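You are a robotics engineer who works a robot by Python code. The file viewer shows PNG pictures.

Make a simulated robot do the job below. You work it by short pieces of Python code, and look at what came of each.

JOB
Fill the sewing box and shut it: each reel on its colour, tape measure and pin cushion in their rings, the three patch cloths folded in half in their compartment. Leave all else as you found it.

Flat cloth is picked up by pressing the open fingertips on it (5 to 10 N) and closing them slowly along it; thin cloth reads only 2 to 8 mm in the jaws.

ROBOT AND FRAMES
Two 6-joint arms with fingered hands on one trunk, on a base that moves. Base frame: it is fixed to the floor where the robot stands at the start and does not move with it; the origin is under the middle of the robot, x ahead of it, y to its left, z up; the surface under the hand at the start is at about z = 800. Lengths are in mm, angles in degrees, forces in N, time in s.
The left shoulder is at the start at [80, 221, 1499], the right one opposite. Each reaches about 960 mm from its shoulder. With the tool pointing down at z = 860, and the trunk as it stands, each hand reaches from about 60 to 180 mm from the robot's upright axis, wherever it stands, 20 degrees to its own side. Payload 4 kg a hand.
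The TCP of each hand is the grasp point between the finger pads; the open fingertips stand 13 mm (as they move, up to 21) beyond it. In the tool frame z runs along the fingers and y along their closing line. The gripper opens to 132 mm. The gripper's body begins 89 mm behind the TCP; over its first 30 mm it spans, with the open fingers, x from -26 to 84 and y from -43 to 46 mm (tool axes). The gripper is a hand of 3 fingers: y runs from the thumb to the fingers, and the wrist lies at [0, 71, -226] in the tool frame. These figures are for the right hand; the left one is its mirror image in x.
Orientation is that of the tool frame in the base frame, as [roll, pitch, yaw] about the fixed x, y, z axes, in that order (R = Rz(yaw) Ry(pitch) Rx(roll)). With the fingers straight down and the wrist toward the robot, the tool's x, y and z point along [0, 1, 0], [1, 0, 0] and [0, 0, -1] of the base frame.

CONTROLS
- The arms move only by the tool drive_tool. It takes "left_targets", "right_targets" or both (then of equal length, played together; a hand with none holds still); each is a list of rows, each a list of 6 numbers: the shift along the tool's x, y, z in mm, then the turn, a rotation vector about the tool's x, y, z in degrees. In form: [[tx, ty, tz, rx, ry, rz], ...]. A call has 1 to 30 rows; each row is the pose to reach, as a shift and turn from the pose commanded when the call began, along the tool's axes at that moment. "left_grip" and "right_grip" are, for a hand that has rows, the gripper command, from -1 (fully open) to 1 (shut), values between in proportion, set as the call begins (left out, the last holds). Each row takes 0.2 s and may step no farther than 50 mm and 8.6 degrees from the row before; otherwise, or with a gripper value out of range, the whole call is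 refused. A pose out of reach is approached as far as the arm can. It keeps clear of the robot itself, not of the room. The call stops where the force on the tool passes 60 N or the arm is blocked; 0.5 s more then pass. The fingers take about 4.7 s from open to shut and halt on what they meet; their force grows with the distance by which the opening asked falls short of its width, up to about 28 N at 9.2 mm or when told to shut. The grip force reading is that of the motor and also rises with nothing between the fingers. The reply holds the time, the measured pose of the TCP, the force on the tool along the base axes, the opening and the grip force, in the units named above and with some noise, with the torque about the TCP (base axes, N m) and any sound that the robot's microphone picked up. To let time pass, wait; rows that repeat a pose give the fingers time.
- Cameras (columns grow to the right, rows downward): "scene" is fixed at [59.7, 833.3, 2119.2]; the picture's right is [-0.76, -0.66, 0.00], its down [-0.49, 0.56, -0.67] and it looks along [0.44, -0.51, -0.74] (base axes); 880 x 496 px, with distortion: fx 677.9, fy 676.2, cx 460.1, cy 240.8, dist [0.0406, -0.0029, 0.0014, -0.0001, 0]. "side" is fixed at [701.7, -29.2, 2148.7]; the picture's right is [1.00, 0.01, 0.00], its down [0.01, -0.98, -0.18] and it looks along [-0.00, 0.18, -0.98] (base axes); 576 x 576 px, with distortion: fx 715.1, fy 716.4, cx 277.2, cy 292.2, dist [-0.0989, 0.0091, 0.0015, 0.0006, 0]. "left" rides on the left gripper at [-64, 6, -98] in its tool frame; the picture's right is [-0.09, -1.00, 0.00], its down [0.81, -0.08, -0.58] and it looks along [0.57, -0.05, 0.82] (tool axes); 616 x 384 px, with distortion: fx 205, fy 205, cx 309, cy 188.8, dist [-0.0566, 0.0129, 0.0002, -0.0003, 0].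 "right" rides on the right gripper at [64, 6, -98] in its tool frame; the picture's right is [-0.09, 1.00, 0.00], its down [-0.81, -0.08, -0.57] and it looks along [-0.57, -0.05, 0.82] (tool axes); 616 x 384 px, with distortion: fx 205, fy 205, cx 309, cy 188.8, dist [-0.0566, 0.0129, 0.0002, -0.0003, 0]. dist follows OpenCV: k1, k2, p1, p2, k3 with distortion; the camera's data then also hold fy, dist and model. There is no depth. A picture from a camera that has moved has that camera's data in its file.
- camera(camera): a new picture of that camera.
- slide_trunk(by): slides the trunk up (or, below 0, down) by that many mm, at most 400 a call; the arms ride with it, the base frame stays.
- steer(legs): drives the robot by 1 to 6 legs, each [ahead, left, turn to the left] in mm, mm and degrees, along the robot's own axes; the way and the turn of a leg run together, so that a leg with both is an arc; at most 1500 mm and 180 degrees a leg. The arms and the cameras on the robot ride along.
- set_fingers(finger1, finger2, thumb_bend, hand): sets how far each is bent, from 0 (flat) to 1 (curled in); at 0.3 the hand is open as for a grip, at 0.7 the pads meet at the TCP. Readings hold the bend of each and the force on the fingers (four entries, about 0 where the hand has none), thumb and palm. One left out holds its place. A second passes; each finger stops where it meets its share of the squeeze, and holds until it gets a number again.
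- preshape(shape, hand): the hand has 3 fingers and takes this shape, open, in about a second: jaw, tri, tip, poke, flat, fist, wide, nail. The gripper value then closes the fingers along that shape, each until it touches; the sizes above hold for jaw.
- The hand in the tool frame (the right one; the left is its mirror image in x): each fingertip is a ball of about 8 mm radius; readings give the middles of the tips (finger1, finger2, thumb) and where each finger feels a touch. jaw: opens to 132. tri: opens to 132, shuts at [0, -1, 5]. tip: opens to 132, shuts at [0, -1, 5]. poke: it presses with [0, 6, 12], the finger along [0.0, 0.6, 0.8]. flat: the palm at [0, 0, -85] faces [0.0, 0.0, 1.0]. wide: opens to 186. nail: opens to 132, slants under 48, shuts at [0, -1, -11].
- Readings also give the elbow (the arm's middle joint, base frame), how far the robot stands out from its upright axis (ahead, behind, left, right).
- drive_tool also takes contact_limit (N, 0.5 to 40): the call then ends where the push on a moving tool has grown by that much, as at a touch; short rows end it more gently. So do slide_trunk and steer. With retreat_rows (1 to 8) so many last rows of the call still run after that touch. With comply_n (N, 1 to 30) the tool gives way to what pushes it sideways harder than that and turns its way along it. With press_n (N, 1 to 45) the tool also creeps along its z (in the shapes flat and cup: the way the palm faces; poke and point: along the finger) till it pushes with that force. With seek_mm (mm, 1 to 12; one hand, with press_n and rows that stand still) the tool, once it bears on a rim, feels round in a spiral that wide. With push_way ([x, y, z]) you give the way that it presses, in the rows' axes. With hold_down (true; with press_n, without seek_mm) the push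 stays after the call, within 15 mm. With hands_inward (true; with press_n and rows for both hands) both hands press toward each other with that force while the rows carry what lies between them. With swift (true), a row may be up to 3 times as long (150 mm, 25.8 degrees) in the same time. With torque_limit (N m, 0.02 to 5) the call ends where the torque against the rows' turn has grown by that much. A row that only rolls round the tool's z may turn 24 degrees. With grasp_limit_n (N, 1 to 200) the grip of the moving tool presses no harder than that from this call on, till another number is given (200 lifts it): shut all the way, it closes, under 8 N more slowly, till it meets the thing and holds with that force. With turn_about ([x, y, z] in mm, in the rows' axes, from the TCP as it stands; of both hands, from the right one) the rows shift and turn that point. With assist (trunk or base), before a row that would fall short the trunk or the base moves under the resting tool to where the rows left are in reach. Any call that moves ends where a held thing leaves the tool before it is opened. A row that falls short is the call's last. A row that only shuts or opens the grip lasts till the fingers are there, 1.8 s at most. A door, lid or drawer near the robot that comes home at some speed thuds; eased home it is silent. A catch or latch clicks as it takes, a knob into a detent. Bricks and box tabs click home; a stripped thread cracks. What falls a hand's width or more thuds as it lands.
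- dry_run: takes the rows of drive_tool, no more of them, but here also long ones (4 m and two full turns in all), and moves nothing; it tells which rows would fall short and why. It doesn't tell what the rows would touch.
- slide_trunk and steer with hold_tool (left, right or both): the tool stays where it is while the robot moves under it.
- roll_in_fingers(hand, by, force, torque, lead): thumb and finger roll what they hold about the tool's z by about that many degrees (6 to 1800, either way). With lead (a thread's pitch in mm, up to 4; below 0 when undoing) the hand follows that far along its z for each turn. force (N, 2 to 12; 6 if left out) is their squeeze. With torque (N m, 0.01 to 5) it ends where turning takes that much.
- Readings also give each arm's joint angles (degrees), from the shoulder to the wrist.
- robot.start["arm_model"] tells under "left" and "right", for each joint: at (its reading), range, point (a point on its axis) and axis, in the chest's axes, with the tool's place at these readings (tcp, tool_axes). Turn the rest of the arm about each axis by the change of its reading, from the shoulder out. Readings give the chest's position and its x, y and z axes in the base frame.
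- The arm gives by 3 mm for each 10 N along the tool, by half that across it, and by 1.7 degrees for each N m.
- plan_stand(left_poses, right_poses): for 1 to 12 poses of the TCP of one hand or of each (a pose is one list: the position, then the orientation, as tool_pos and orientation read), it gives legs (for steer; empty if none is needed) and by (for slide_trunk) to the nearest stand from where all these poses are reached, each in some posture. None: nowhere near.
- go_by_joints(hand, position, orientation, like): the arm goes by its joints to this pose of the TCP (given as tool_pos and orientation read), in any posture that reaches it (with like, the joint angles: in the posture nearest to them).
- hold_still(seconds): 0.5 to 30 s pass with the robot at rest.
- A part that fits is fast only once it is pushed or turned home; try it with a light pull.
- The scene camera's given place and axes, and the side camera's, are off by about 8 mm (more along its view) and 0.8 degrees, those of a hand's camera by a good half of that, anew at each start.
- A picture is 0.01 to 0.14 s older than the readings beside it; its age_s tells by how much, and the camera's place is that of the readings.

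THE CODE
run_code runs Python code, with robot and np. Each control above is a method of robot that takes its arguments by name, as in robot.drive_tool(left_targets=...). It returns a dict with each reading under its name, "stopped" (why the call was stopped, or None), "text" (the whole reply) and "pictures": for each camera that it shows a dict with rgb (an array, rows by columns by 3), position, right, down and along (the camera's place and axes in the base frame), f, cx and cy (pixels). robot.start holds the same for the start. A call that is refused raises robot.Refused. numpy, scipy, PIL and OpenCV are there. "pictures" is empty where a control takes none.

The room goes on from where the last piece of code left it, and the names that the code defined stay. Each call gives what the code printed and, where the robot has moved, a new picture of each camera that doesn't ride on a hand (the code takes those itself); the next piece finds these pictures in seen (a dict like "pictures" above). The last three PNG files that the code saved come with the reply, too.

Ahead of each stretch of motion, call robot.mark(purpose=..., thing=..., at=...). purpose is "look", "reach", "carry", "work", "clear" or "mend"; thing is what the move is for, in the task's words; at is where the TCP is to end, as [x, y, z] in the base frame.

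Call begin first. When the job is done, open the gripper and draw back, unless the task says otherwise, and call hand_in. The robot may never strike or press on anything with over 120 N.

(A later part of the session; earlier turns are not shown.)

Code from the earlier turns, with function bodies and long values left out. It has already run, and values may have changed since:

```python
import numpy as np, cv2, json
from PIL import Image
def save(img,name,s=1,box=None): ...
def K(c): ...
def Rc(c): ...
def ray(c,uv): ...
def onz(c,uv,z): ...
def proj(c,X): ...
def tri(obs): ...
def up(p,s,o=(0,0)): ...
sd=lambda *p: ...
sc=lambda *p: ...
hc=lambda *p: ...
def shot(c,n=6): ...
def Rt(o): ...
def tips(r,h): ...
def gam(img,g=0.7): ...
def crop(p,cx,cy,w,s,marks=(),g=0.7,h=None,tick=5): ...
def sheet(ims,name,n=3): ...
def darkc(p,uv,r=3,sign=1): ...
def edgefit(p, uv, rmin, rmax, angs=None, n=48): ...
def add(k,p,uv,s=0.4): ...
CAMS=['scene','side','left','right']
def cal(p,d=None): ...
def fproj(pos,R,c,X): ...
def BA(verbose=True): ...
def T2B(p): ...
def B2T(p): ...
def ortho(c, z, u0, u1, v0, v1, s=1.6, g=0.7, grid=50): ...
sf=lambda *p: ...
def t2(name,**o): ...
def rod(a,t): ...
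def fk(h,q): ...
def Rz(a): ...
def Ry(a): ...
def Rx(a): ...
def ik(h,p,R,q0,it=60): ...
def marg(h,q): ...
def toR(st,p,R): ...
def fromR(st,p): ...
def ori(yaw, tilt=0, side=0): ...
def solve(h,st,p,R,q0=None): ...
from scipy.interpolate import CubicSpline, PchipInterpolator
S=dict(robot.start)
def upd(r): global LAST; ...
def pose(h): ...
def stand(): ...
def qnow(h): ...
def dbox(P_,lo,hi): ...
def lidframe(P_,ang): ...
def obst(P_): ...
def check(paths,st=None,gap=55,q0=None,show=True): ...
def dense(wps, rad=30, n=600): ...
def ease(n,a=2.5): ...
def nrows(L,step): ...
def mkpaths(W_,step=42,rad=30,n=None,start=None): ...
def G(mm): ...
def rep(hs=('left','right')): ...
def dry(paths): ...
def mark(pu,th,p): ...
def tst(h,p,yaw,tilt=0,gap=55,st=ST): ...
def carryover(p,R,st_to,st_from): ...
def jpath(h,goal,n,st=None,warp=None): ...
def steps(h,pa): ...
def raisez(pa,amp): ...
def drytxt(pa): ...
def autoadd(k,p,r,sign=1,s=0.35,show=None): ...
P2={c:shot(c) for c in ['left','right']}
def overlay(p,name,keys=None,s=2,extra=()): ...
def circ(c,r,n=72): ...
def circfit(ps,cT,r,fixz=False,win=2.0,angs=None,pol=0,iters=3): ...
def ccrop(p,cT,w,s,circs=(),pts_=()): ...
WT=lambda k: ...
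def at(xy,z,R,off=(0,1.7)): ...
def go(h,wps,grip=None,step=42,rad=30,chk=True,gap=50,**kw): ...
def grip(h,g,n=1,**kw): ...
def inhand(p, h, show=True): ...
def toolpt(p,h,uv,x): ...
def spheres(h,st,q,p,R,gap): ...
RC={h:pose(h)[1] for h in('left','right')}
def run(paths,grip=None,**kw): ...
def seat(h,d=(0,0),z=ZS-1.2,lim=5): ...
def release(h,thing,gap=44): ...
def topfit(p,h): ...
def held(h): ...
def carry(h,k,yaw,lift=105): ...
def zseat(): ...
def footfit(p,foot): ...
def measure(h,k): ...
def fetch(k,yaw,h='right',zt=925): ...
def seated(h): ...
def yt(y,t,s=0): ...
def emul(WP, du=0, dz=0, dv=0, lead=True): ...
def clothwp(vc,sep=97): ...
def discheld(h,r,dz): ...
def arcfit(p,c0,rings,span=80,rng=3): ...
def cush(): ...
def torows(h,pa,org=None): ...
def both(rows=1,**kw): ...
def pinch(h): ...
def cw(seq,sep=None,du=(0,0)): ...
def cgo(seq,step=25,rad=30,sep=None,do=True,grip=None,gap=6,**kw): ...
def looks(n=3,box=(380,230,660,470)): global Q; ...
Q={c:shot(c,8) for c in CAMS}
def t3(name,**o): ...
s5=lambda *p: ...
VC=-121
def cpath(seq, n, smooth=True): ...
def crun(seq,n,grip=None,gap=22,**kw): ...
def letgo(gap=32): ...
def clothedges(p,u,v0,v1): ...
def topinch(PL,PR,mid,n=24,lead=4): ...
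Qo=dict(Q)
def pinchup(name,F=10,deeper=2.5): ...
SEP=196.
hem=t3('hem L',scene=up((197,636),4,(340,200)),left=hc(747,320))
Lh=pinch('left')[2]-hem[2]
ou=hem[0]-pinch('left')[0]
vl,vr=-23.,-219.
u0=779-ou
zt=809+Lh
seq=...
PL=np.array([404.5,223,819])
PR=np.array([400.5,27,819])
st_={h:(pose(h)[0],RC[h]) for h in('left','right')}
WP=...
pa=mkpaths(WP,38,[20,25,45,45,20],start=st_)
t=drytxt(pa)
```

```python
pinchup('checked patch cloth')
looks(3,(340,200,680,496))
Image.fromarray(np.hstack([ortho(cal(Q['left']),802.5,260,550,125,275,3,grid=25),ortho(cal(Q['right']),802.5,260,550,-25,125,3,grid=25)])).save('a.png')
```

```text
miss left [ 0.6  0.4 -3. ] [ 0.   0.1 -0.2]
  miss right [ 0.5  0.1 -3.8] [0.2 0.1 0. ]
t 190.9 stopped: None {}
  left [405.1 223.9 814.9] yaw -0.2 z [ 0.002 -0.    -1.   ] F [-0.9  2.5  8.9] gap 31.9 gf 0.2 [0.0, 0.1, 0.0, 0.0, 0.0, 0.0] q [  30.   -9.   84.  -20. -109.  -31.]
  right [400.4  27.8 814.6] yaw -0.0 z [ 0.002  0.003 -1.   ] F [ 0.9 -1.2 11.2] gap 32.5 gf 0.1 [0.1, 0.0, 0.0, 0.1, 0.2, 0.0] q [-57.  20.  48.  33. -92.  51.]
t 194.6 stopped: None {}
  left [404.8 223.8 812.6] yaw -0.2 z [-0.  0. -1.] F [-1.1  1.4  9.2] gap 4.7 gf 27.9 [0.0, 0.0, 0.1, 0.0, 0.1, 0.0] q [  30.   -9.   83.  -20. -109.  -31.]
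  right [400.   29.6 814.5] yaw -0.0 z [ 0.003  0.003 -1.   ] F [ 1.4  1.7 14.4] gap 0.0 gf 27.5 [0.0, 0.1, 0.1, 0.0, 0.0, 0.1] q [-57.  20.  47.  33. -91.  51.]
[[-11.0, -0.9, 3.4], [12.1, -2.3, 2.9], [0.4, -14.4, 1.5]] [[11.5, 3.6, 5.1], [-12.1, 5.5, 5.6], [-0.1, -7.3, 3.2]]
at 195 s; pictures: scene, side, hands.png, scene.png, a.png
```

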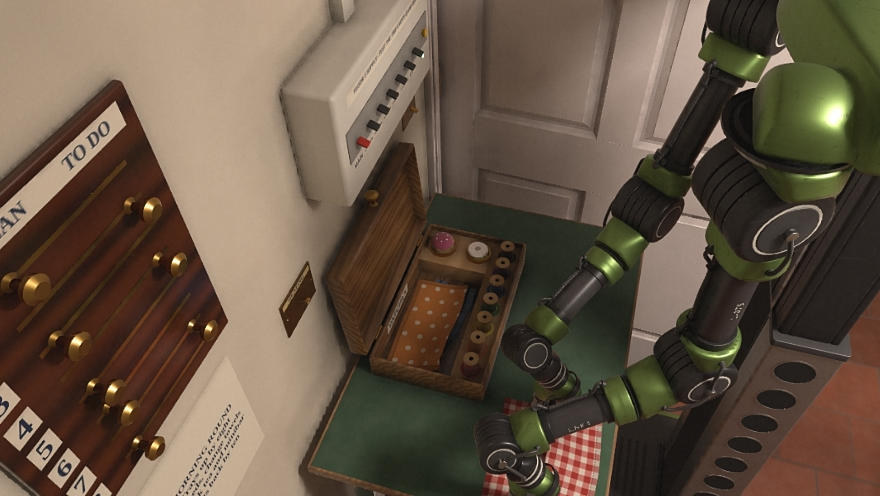

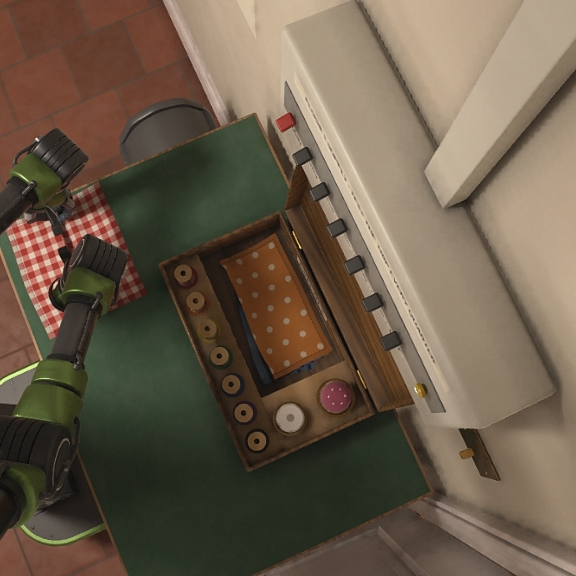

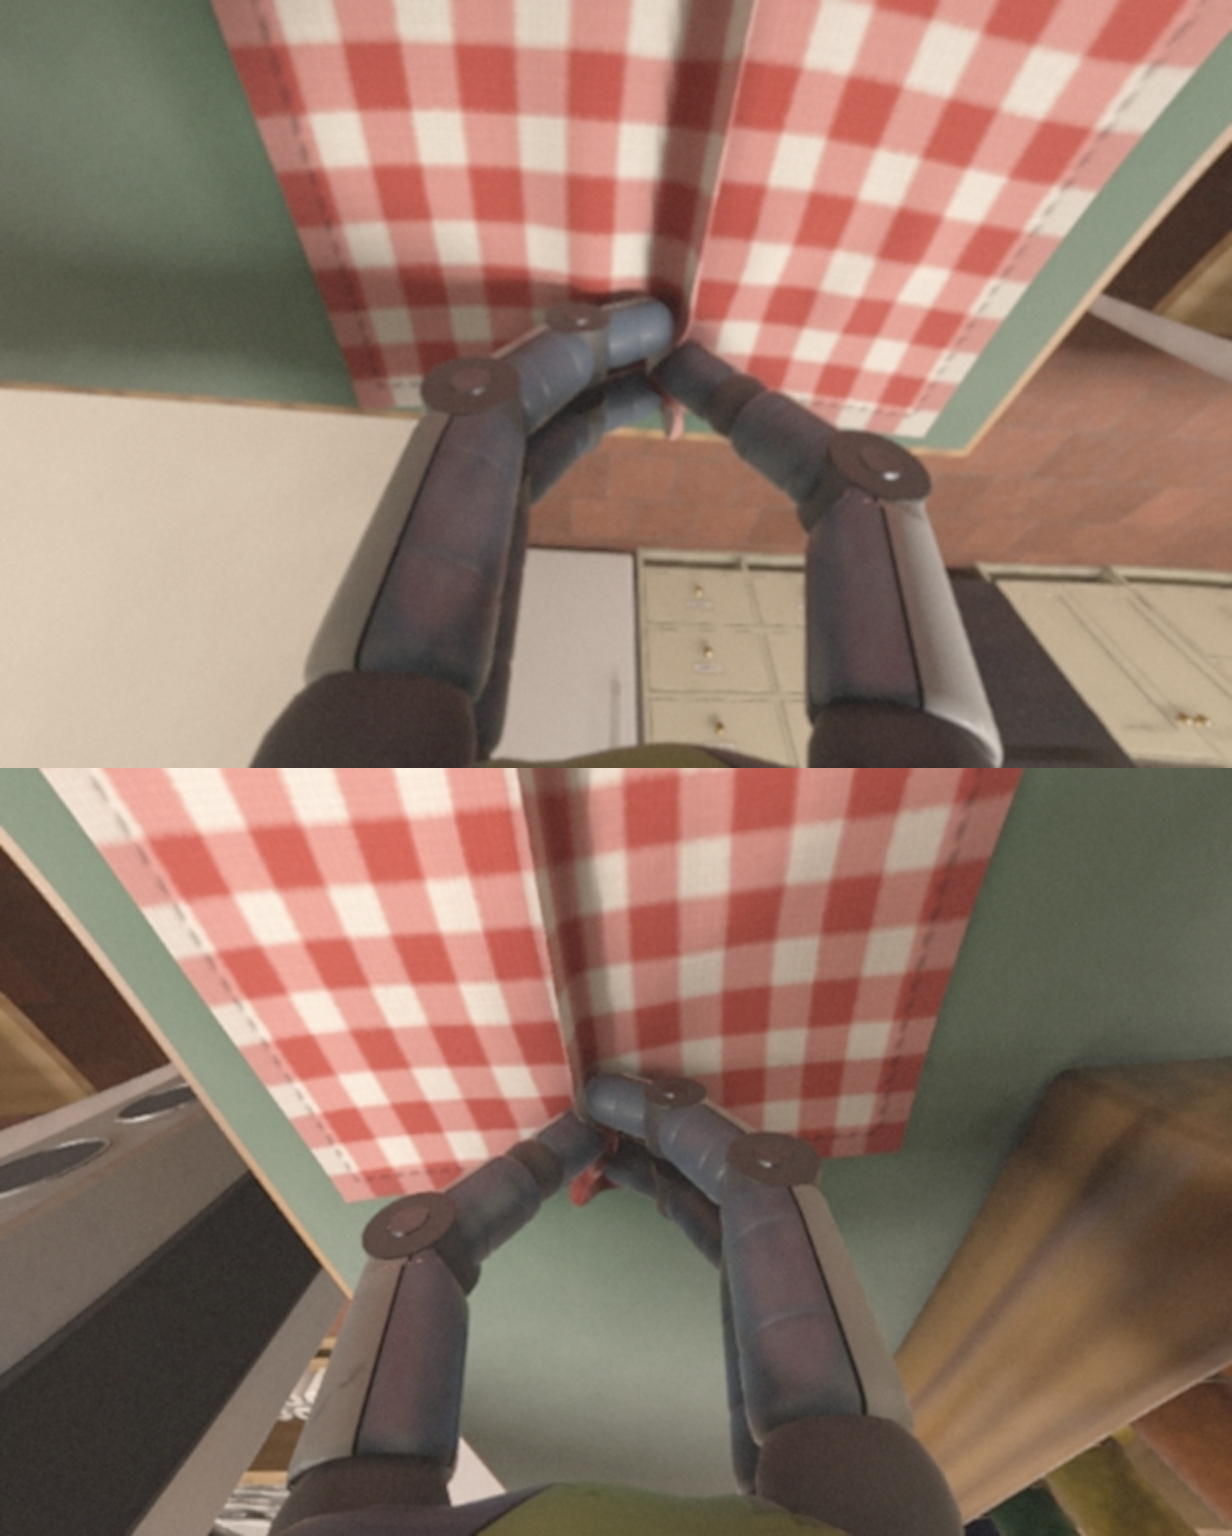

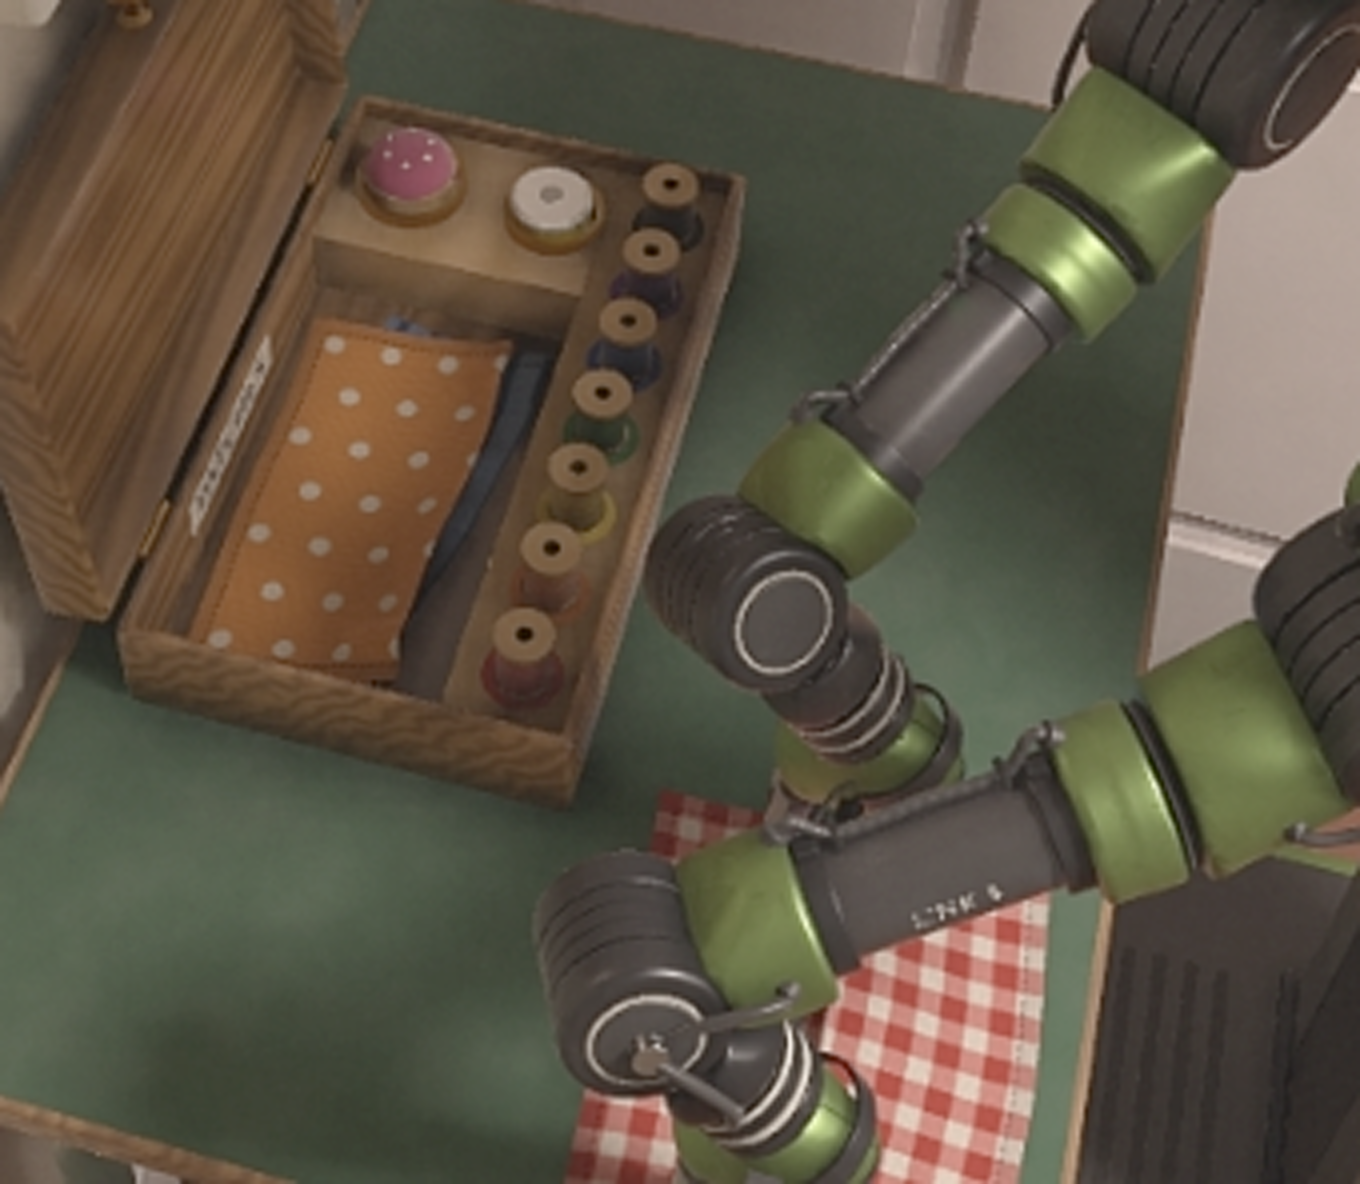

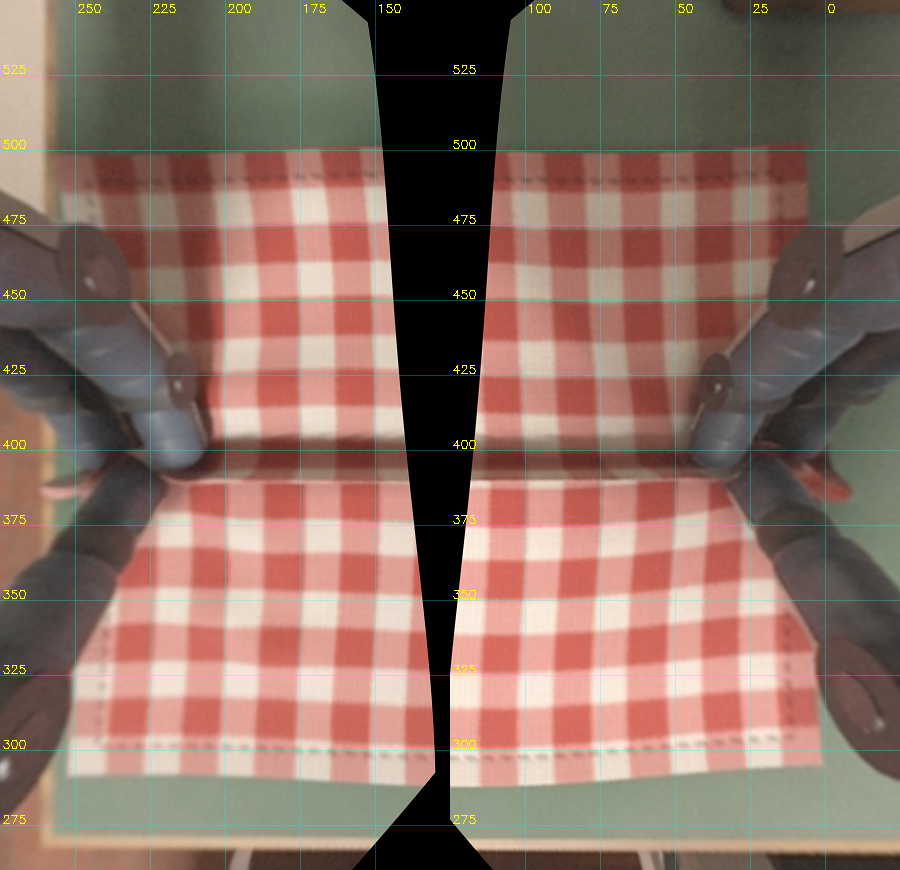

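```python
def pinoff(h): t=np.array(S[h+'_fingertips']); return np.array([0,((t[0,1]+t[1,1])/2+t[2,1])/2,((t[0,2]+t[1,2])/2+t[2,2])/2])
PINH={h:pinoff(h) for h in('left','right')}; print(PINH)
def pinch(h): p,R=pose(h); return p+R@PINH[h]
def cw(seq,sep=None):
    sep=sep or SEP
    return {h:[(np.array(p,float)+[0,s*sep/2,0]-ori(0,t)@PINH[h],ori(0,t)) for p,t in seq] for h,s in[('left',1),('right',-1)]}
def cpath(seq,n):
    t0=np.degrees(np.arcsin(RC['left'][0,2]))
    A=np.array([np.r_[pinch('left'),pinch('right'),t0]]+[np.r_[l,r,t] for l,r,t in seq],float)
    d=np.maximum(np.linalg.norm(np.diff(A[:,:3],axis=0),axis=1),np.linalg.norm(np.diff(A[:,3:6],axis=0),axis=1)); s=np.r_[0,np.cumsum(d)]
    B=PchipInterpolator(s,A)(ease(n)*s[-1])
    return {h:[(b[i:i+3]-ori(0,b[6])@PINH[h],ori(0,b[6])) for b in B] for h,i in[('left',0),('right',3)]}
a,b=pinch('left'),pinch('right'); SEP=a[1]-b[1]; m=(a+b)/2; print(a,b,SEP)
mark('work','checked patch cloth',(455,m[1]-8,935))
if cgo([((m[0]+1,m[1],835),6),((m[0]+15,m[1],882),15),((m[0]+55,m[1]-8,931),24)],step=19):
    PINH={h:pinoff(h) for h in('left','right')}; print(PINH,pinch('left'),pinch('right'))
    looks(3,(380,280,680,496))
    cgo([((485,-25,938),27),((500,-105,1024),39),((665,VC,1024),40),((748,VC,990),36),((764,VC,940),31)],step=30,rad=50,do=False)
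```

```text
{'left': array([ 0.   , -8.   ,  2.325]), 'right': array([ 0.   , -1.375,  4.275])}
[396.79261932 223.79211985 810.275     ] [398.59925093  29.63557951 810.22025247] 194.1565403463896
left rows 10 noIK [] margin [ 73.  46.  32. 144.   6. 135.] maxdq 5 q [  33.  -20.  115.   -9. -108.  -35.] {'table': (4, 0, 27)}
right rows 10 noIK [] margin [ 45.  74.  49. 132.  13. 107.] maxdq 7 q [ -62.    8.   87.   14. -102.   65.] {'table': (6, 0, 27)}
 arm-arm 26 0
every row is in reach
  miss left [-0.2  0.  -3.1] [-0.2  0.2  0.3]
  miss right [-0.1 -0.6 -4.8] [-0.2  0.2  0.2]
t 197.5 stopped: None {}
  left [458.8 215.8 933.3] yaw 0.4 z [ 0.404 -0.001 -0.915] F [-1.   0.   0.9] gap 4.7 gf 27.4 [0.1, 0.0, 0.1, 0.0, 0.0, 0.0] q [  33.  -19.  114.   -9. -108.  -35.]
  right [452.2  21.  930.7] yaw 0.3 z [ 0.404 -0.002 -0.915] F [ 0.2  3.  -0.6] gap 0.0 gf 27.4 [0.0, 0.0, 0.0, 0.0, 0.0, 0.0] q [ -62.    9.   85.   14. -102.   64.]
  pinch [452.5 215.8 927.9] [452.6  21.  926.2]
{'left': array([ 0.   , -8.   ,  2.325]), 'right': array([ 0.   , -1.375,  4.275])} [452.46009049 215.77542796 927.94438903] [452.62192395  20.97341024 926.23369985]
left rows 22 noIK [] margin [ 76.  41.  18. 155.   5. 139.] maxdq 8 q [ -12.   20.   72.    2. -101.   12.] {'lid': (36, 21, 20)}
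right rows 22 noIK [] margin [ 46.  49.  22. 150.   5. 108.] maxdq 8 q [ -16.   20.   72.    3. -100.   17.] {'lid': (57, 21, 20)}
 arm-arm 27 13
every row is in reach
at 200 s; pictures: scene, side, hands.png, scene.png
```

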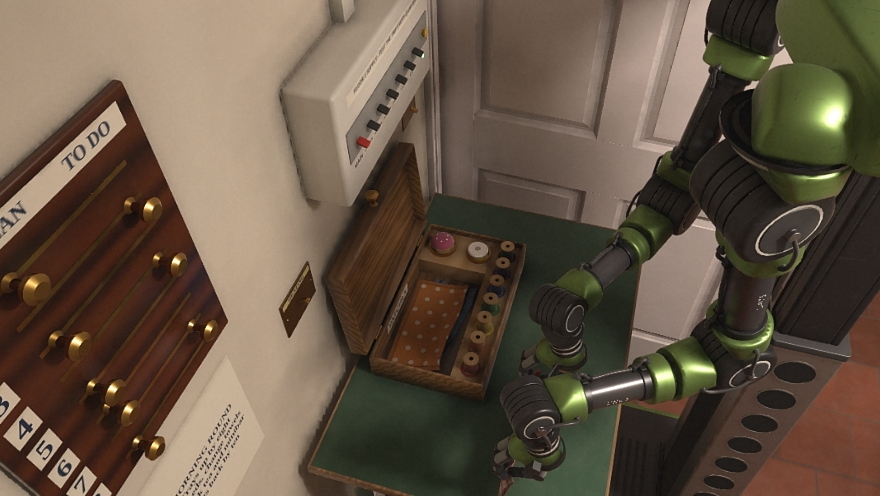

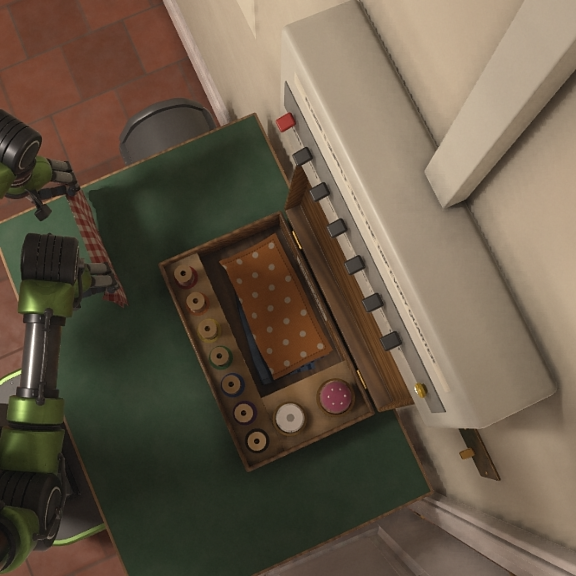

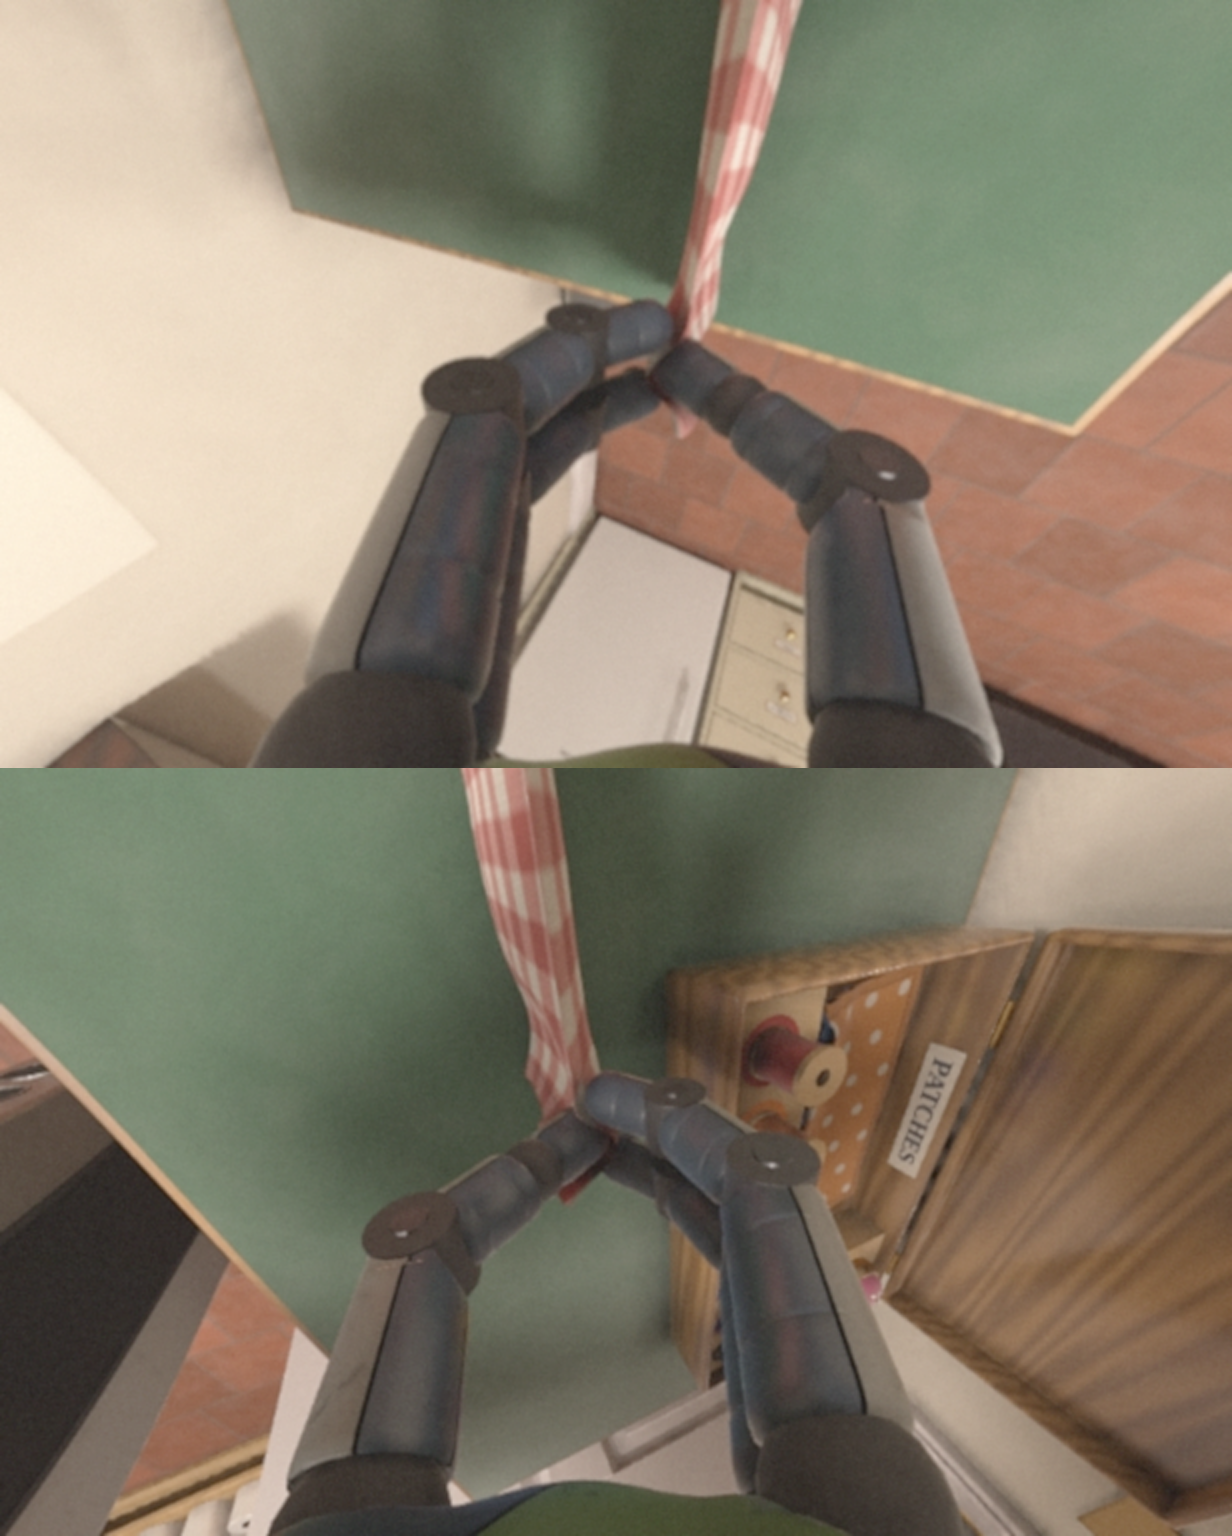

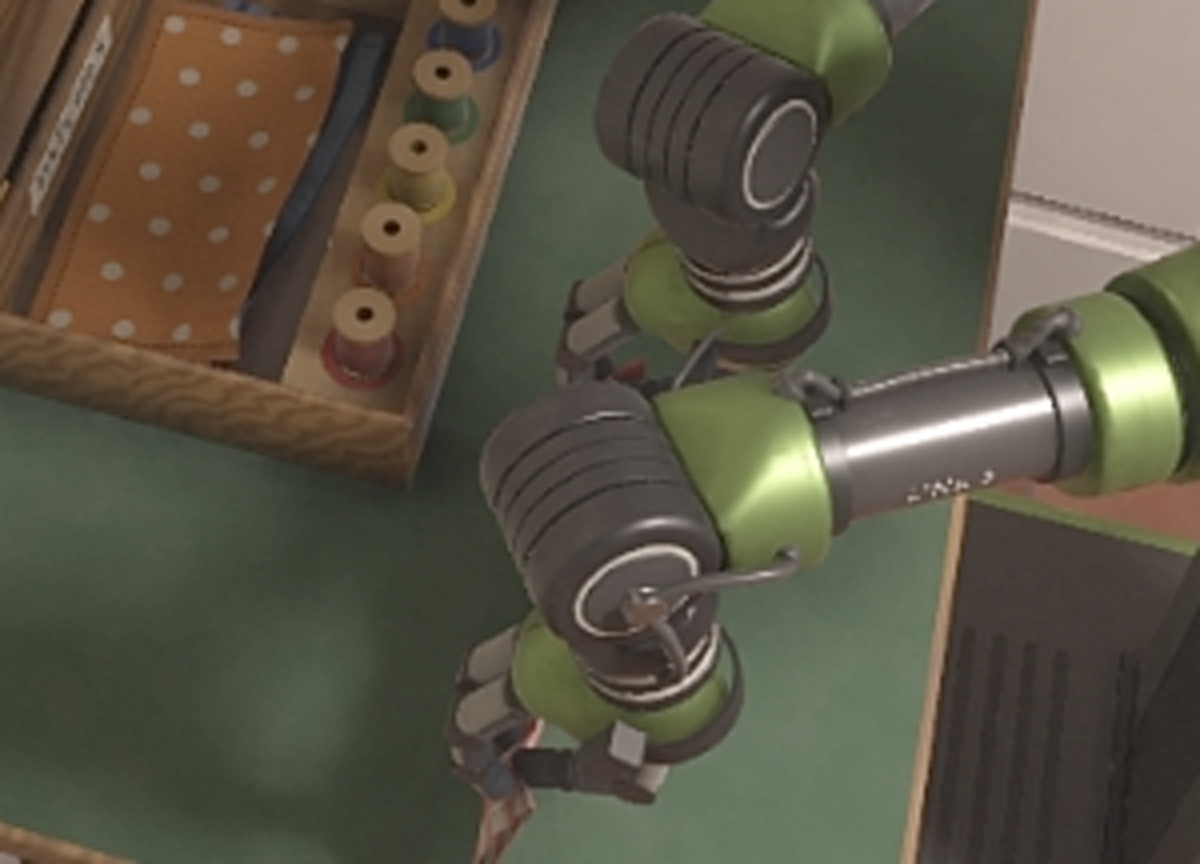

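```python
import inspect
print(pose('left'),pose('right'),VC,SEP,PINH)
```

```text
(array([458.84133966, 215.82753535, 933.3       ]), array([[-0.00523593,  0.91493975,  0.40355649],
       [ 0.9999802 ,  0.00619931, -0.00108081],
       [-0.00349065,  0.40354284, -0.91495409]])) (array([452.15478577,  20.9873701 , 930.7       ]), array([[-0.00349063,  0.91494918,  0.40355399],
       [ 0.99998782,  0.00460243, -0.00178515],
       [-0.00349065,  0.40354284, -0.91495409]])) -121 194.1565403463896 {'left': array([ 0.   , -8.   ,  2.325]), 'right': array([ 0.   , -1.375,  4.275])}
at 200 s; pictures: none, as the robot has not moved
```

```python
mark('carry','checked patch cloth',(764,VC,945))
cgo([((485,-25,938),27),((500,-105,1024),39),((665,VC,1024),40),((748,VC,990),36),((764,VC,940),31)],step=30,rad=50)
looks(3,(340,200,620,440))
```

```text
left rows 22 noIK [] margin [ 76.  41.  18. 155.   5. 139.] maxdq 8 q [ -12.   20.   72.    2. -101.   12.] {'lid': (36, 21, 20)}
right rows 22 noIK [] margin [ 46.  49.  22. 150.   5. 108.] maxdq 8 q [ -16.   20.   72.    3. -100.   17.] {'lid': (57, 21, 20)}
 arm-arm 27 13
every row is in reach
  miss left [-0.6 -1.4  1.1] [-0.  -0.4 -0.1]
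  miss right [-0.5 -1.7 -0.5] [-0.2 -0.2  0.2]
t 204.7 stopped: None {}
  left [769.  -25.3 947.2] yaw -0.1 z [ 0.521 -0.001 -0.854] F [-0.8  0.   1.3] gap 4.7 gf 28.0 [0.1, 0.0, 0.0, 0.0, 0.0, 0.0] q [ -12.   19.   73.    2. -101.   12.]
  right [ 762.5 -219.8  943.9] yaw 0.3 z [ 0.518 -0.001 -0.855] F [-0.4  3.3 -0.1] gap 0.0 gf 28.3 [0.0, 0.0, 0.0, 0.1, 0.1, 0.0] q [ -17.   20.   72.    2. -100.   17.]
  pinch [763.4 -25.3 941. ] [ 763.5 -219.8  939.5]
at 205 s; pictures: scene, side, hands.png, scene.png
```

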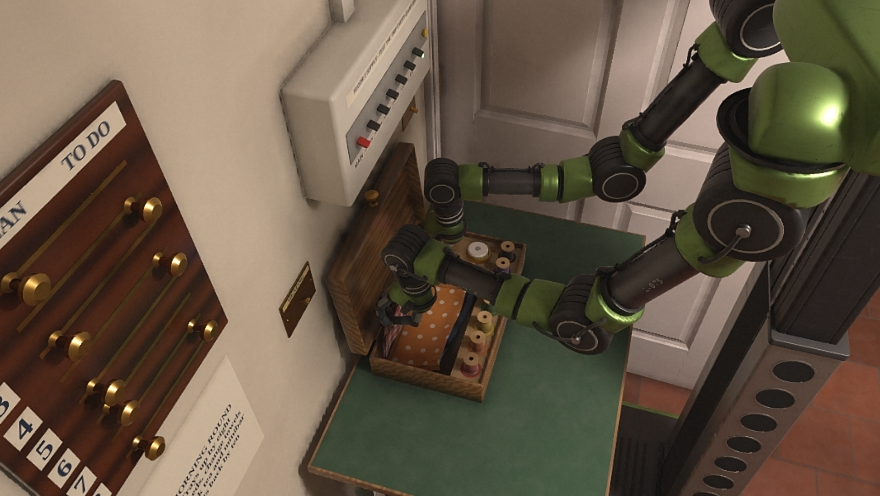

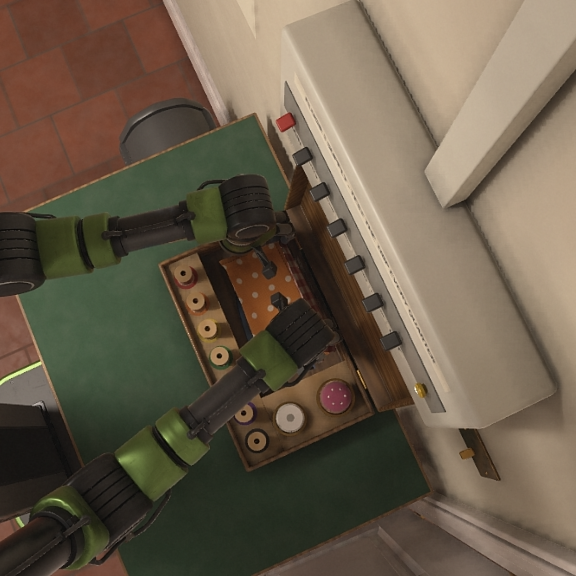

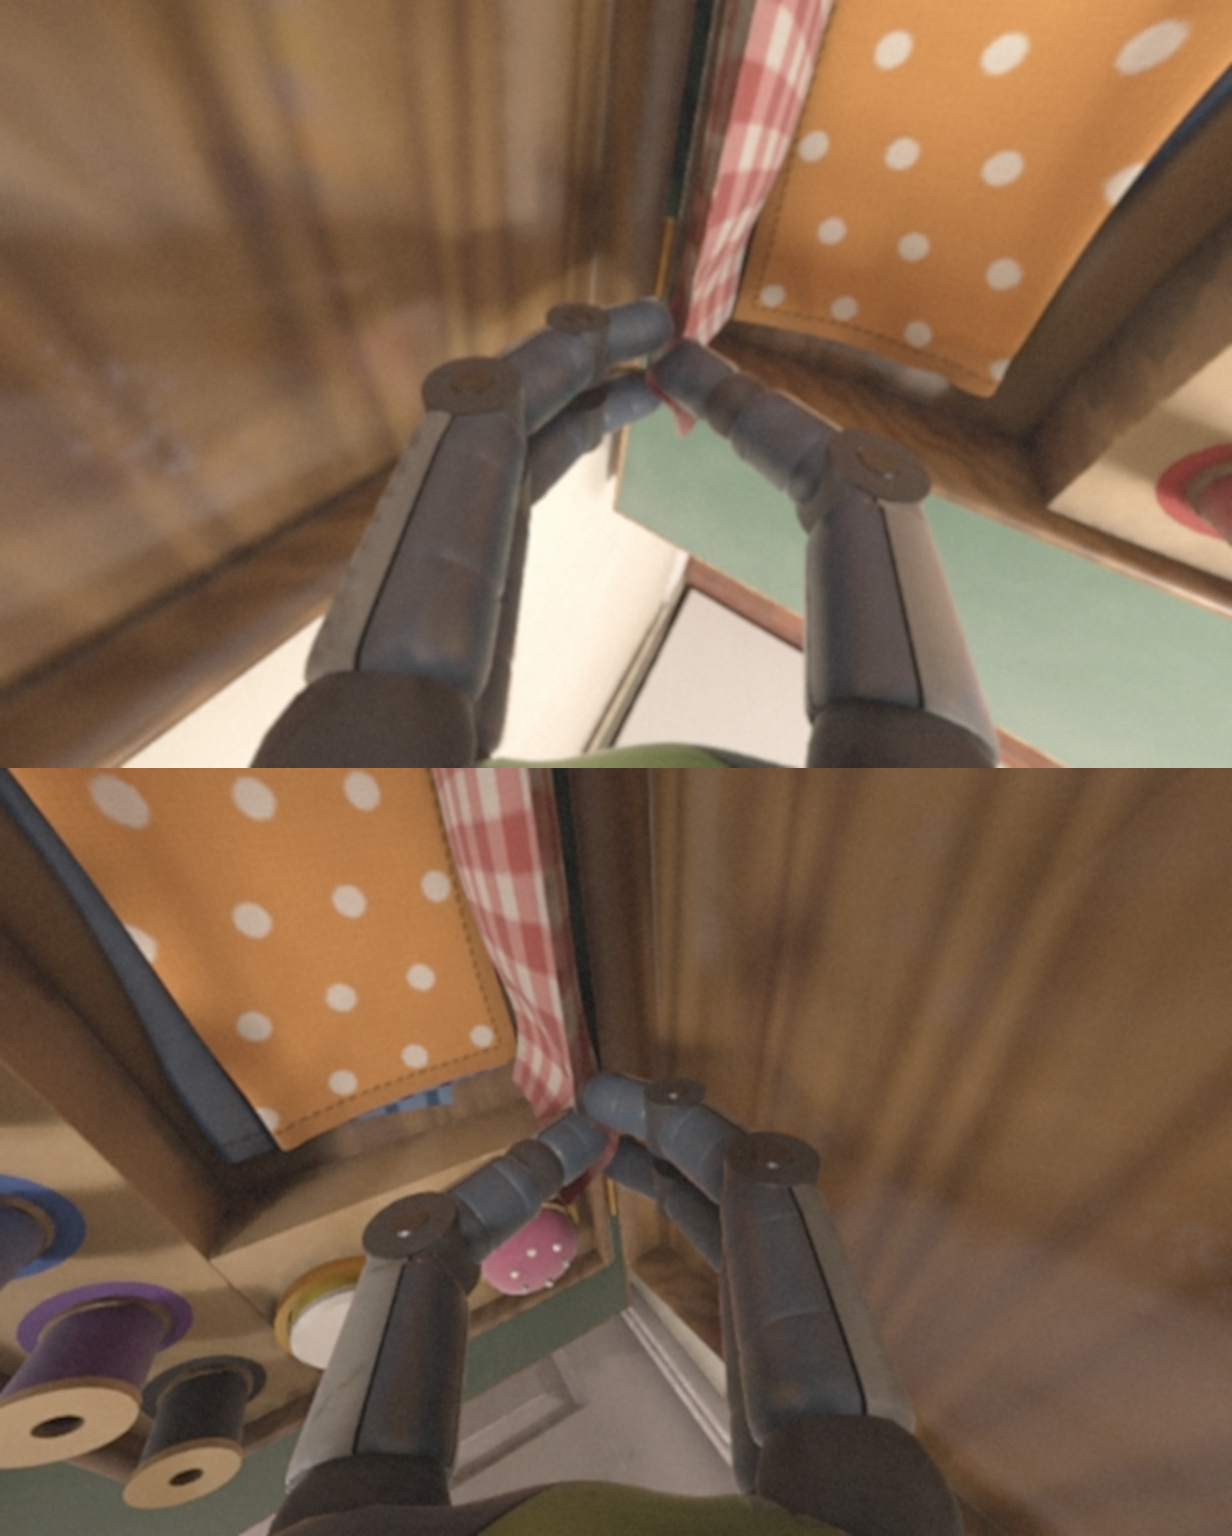

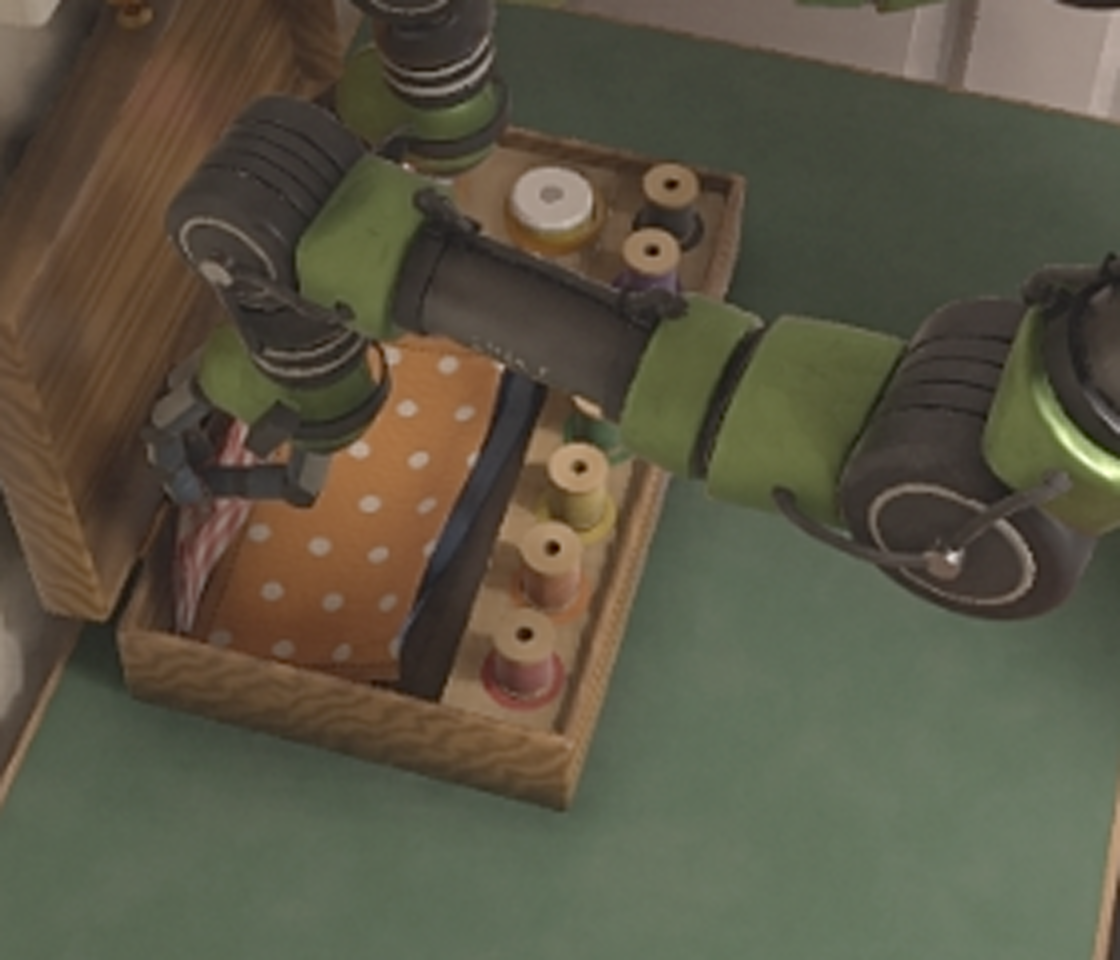

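```python
CQ={c:cal(Q[c]) for c in CAMS}
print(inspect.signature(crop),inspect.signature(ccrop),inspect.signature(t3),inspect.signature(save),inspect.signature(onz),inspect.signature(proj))
save(gam(Q['left']['rgb']),'l.png',6,(290,0,450,230)); save(gam(Q['right']['rgb']),'r.png',6,(190,0,350,230)); save(gam(Q['scene']['rgb']),'s.png',12,(365,290,435,370))
```

```text
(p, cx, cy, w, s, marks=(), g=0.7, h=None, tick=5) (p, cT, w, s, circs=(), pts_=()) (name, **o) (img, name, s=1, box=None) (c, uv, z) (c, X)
at 205 s; pictures: l.png, r.png, s.png
```

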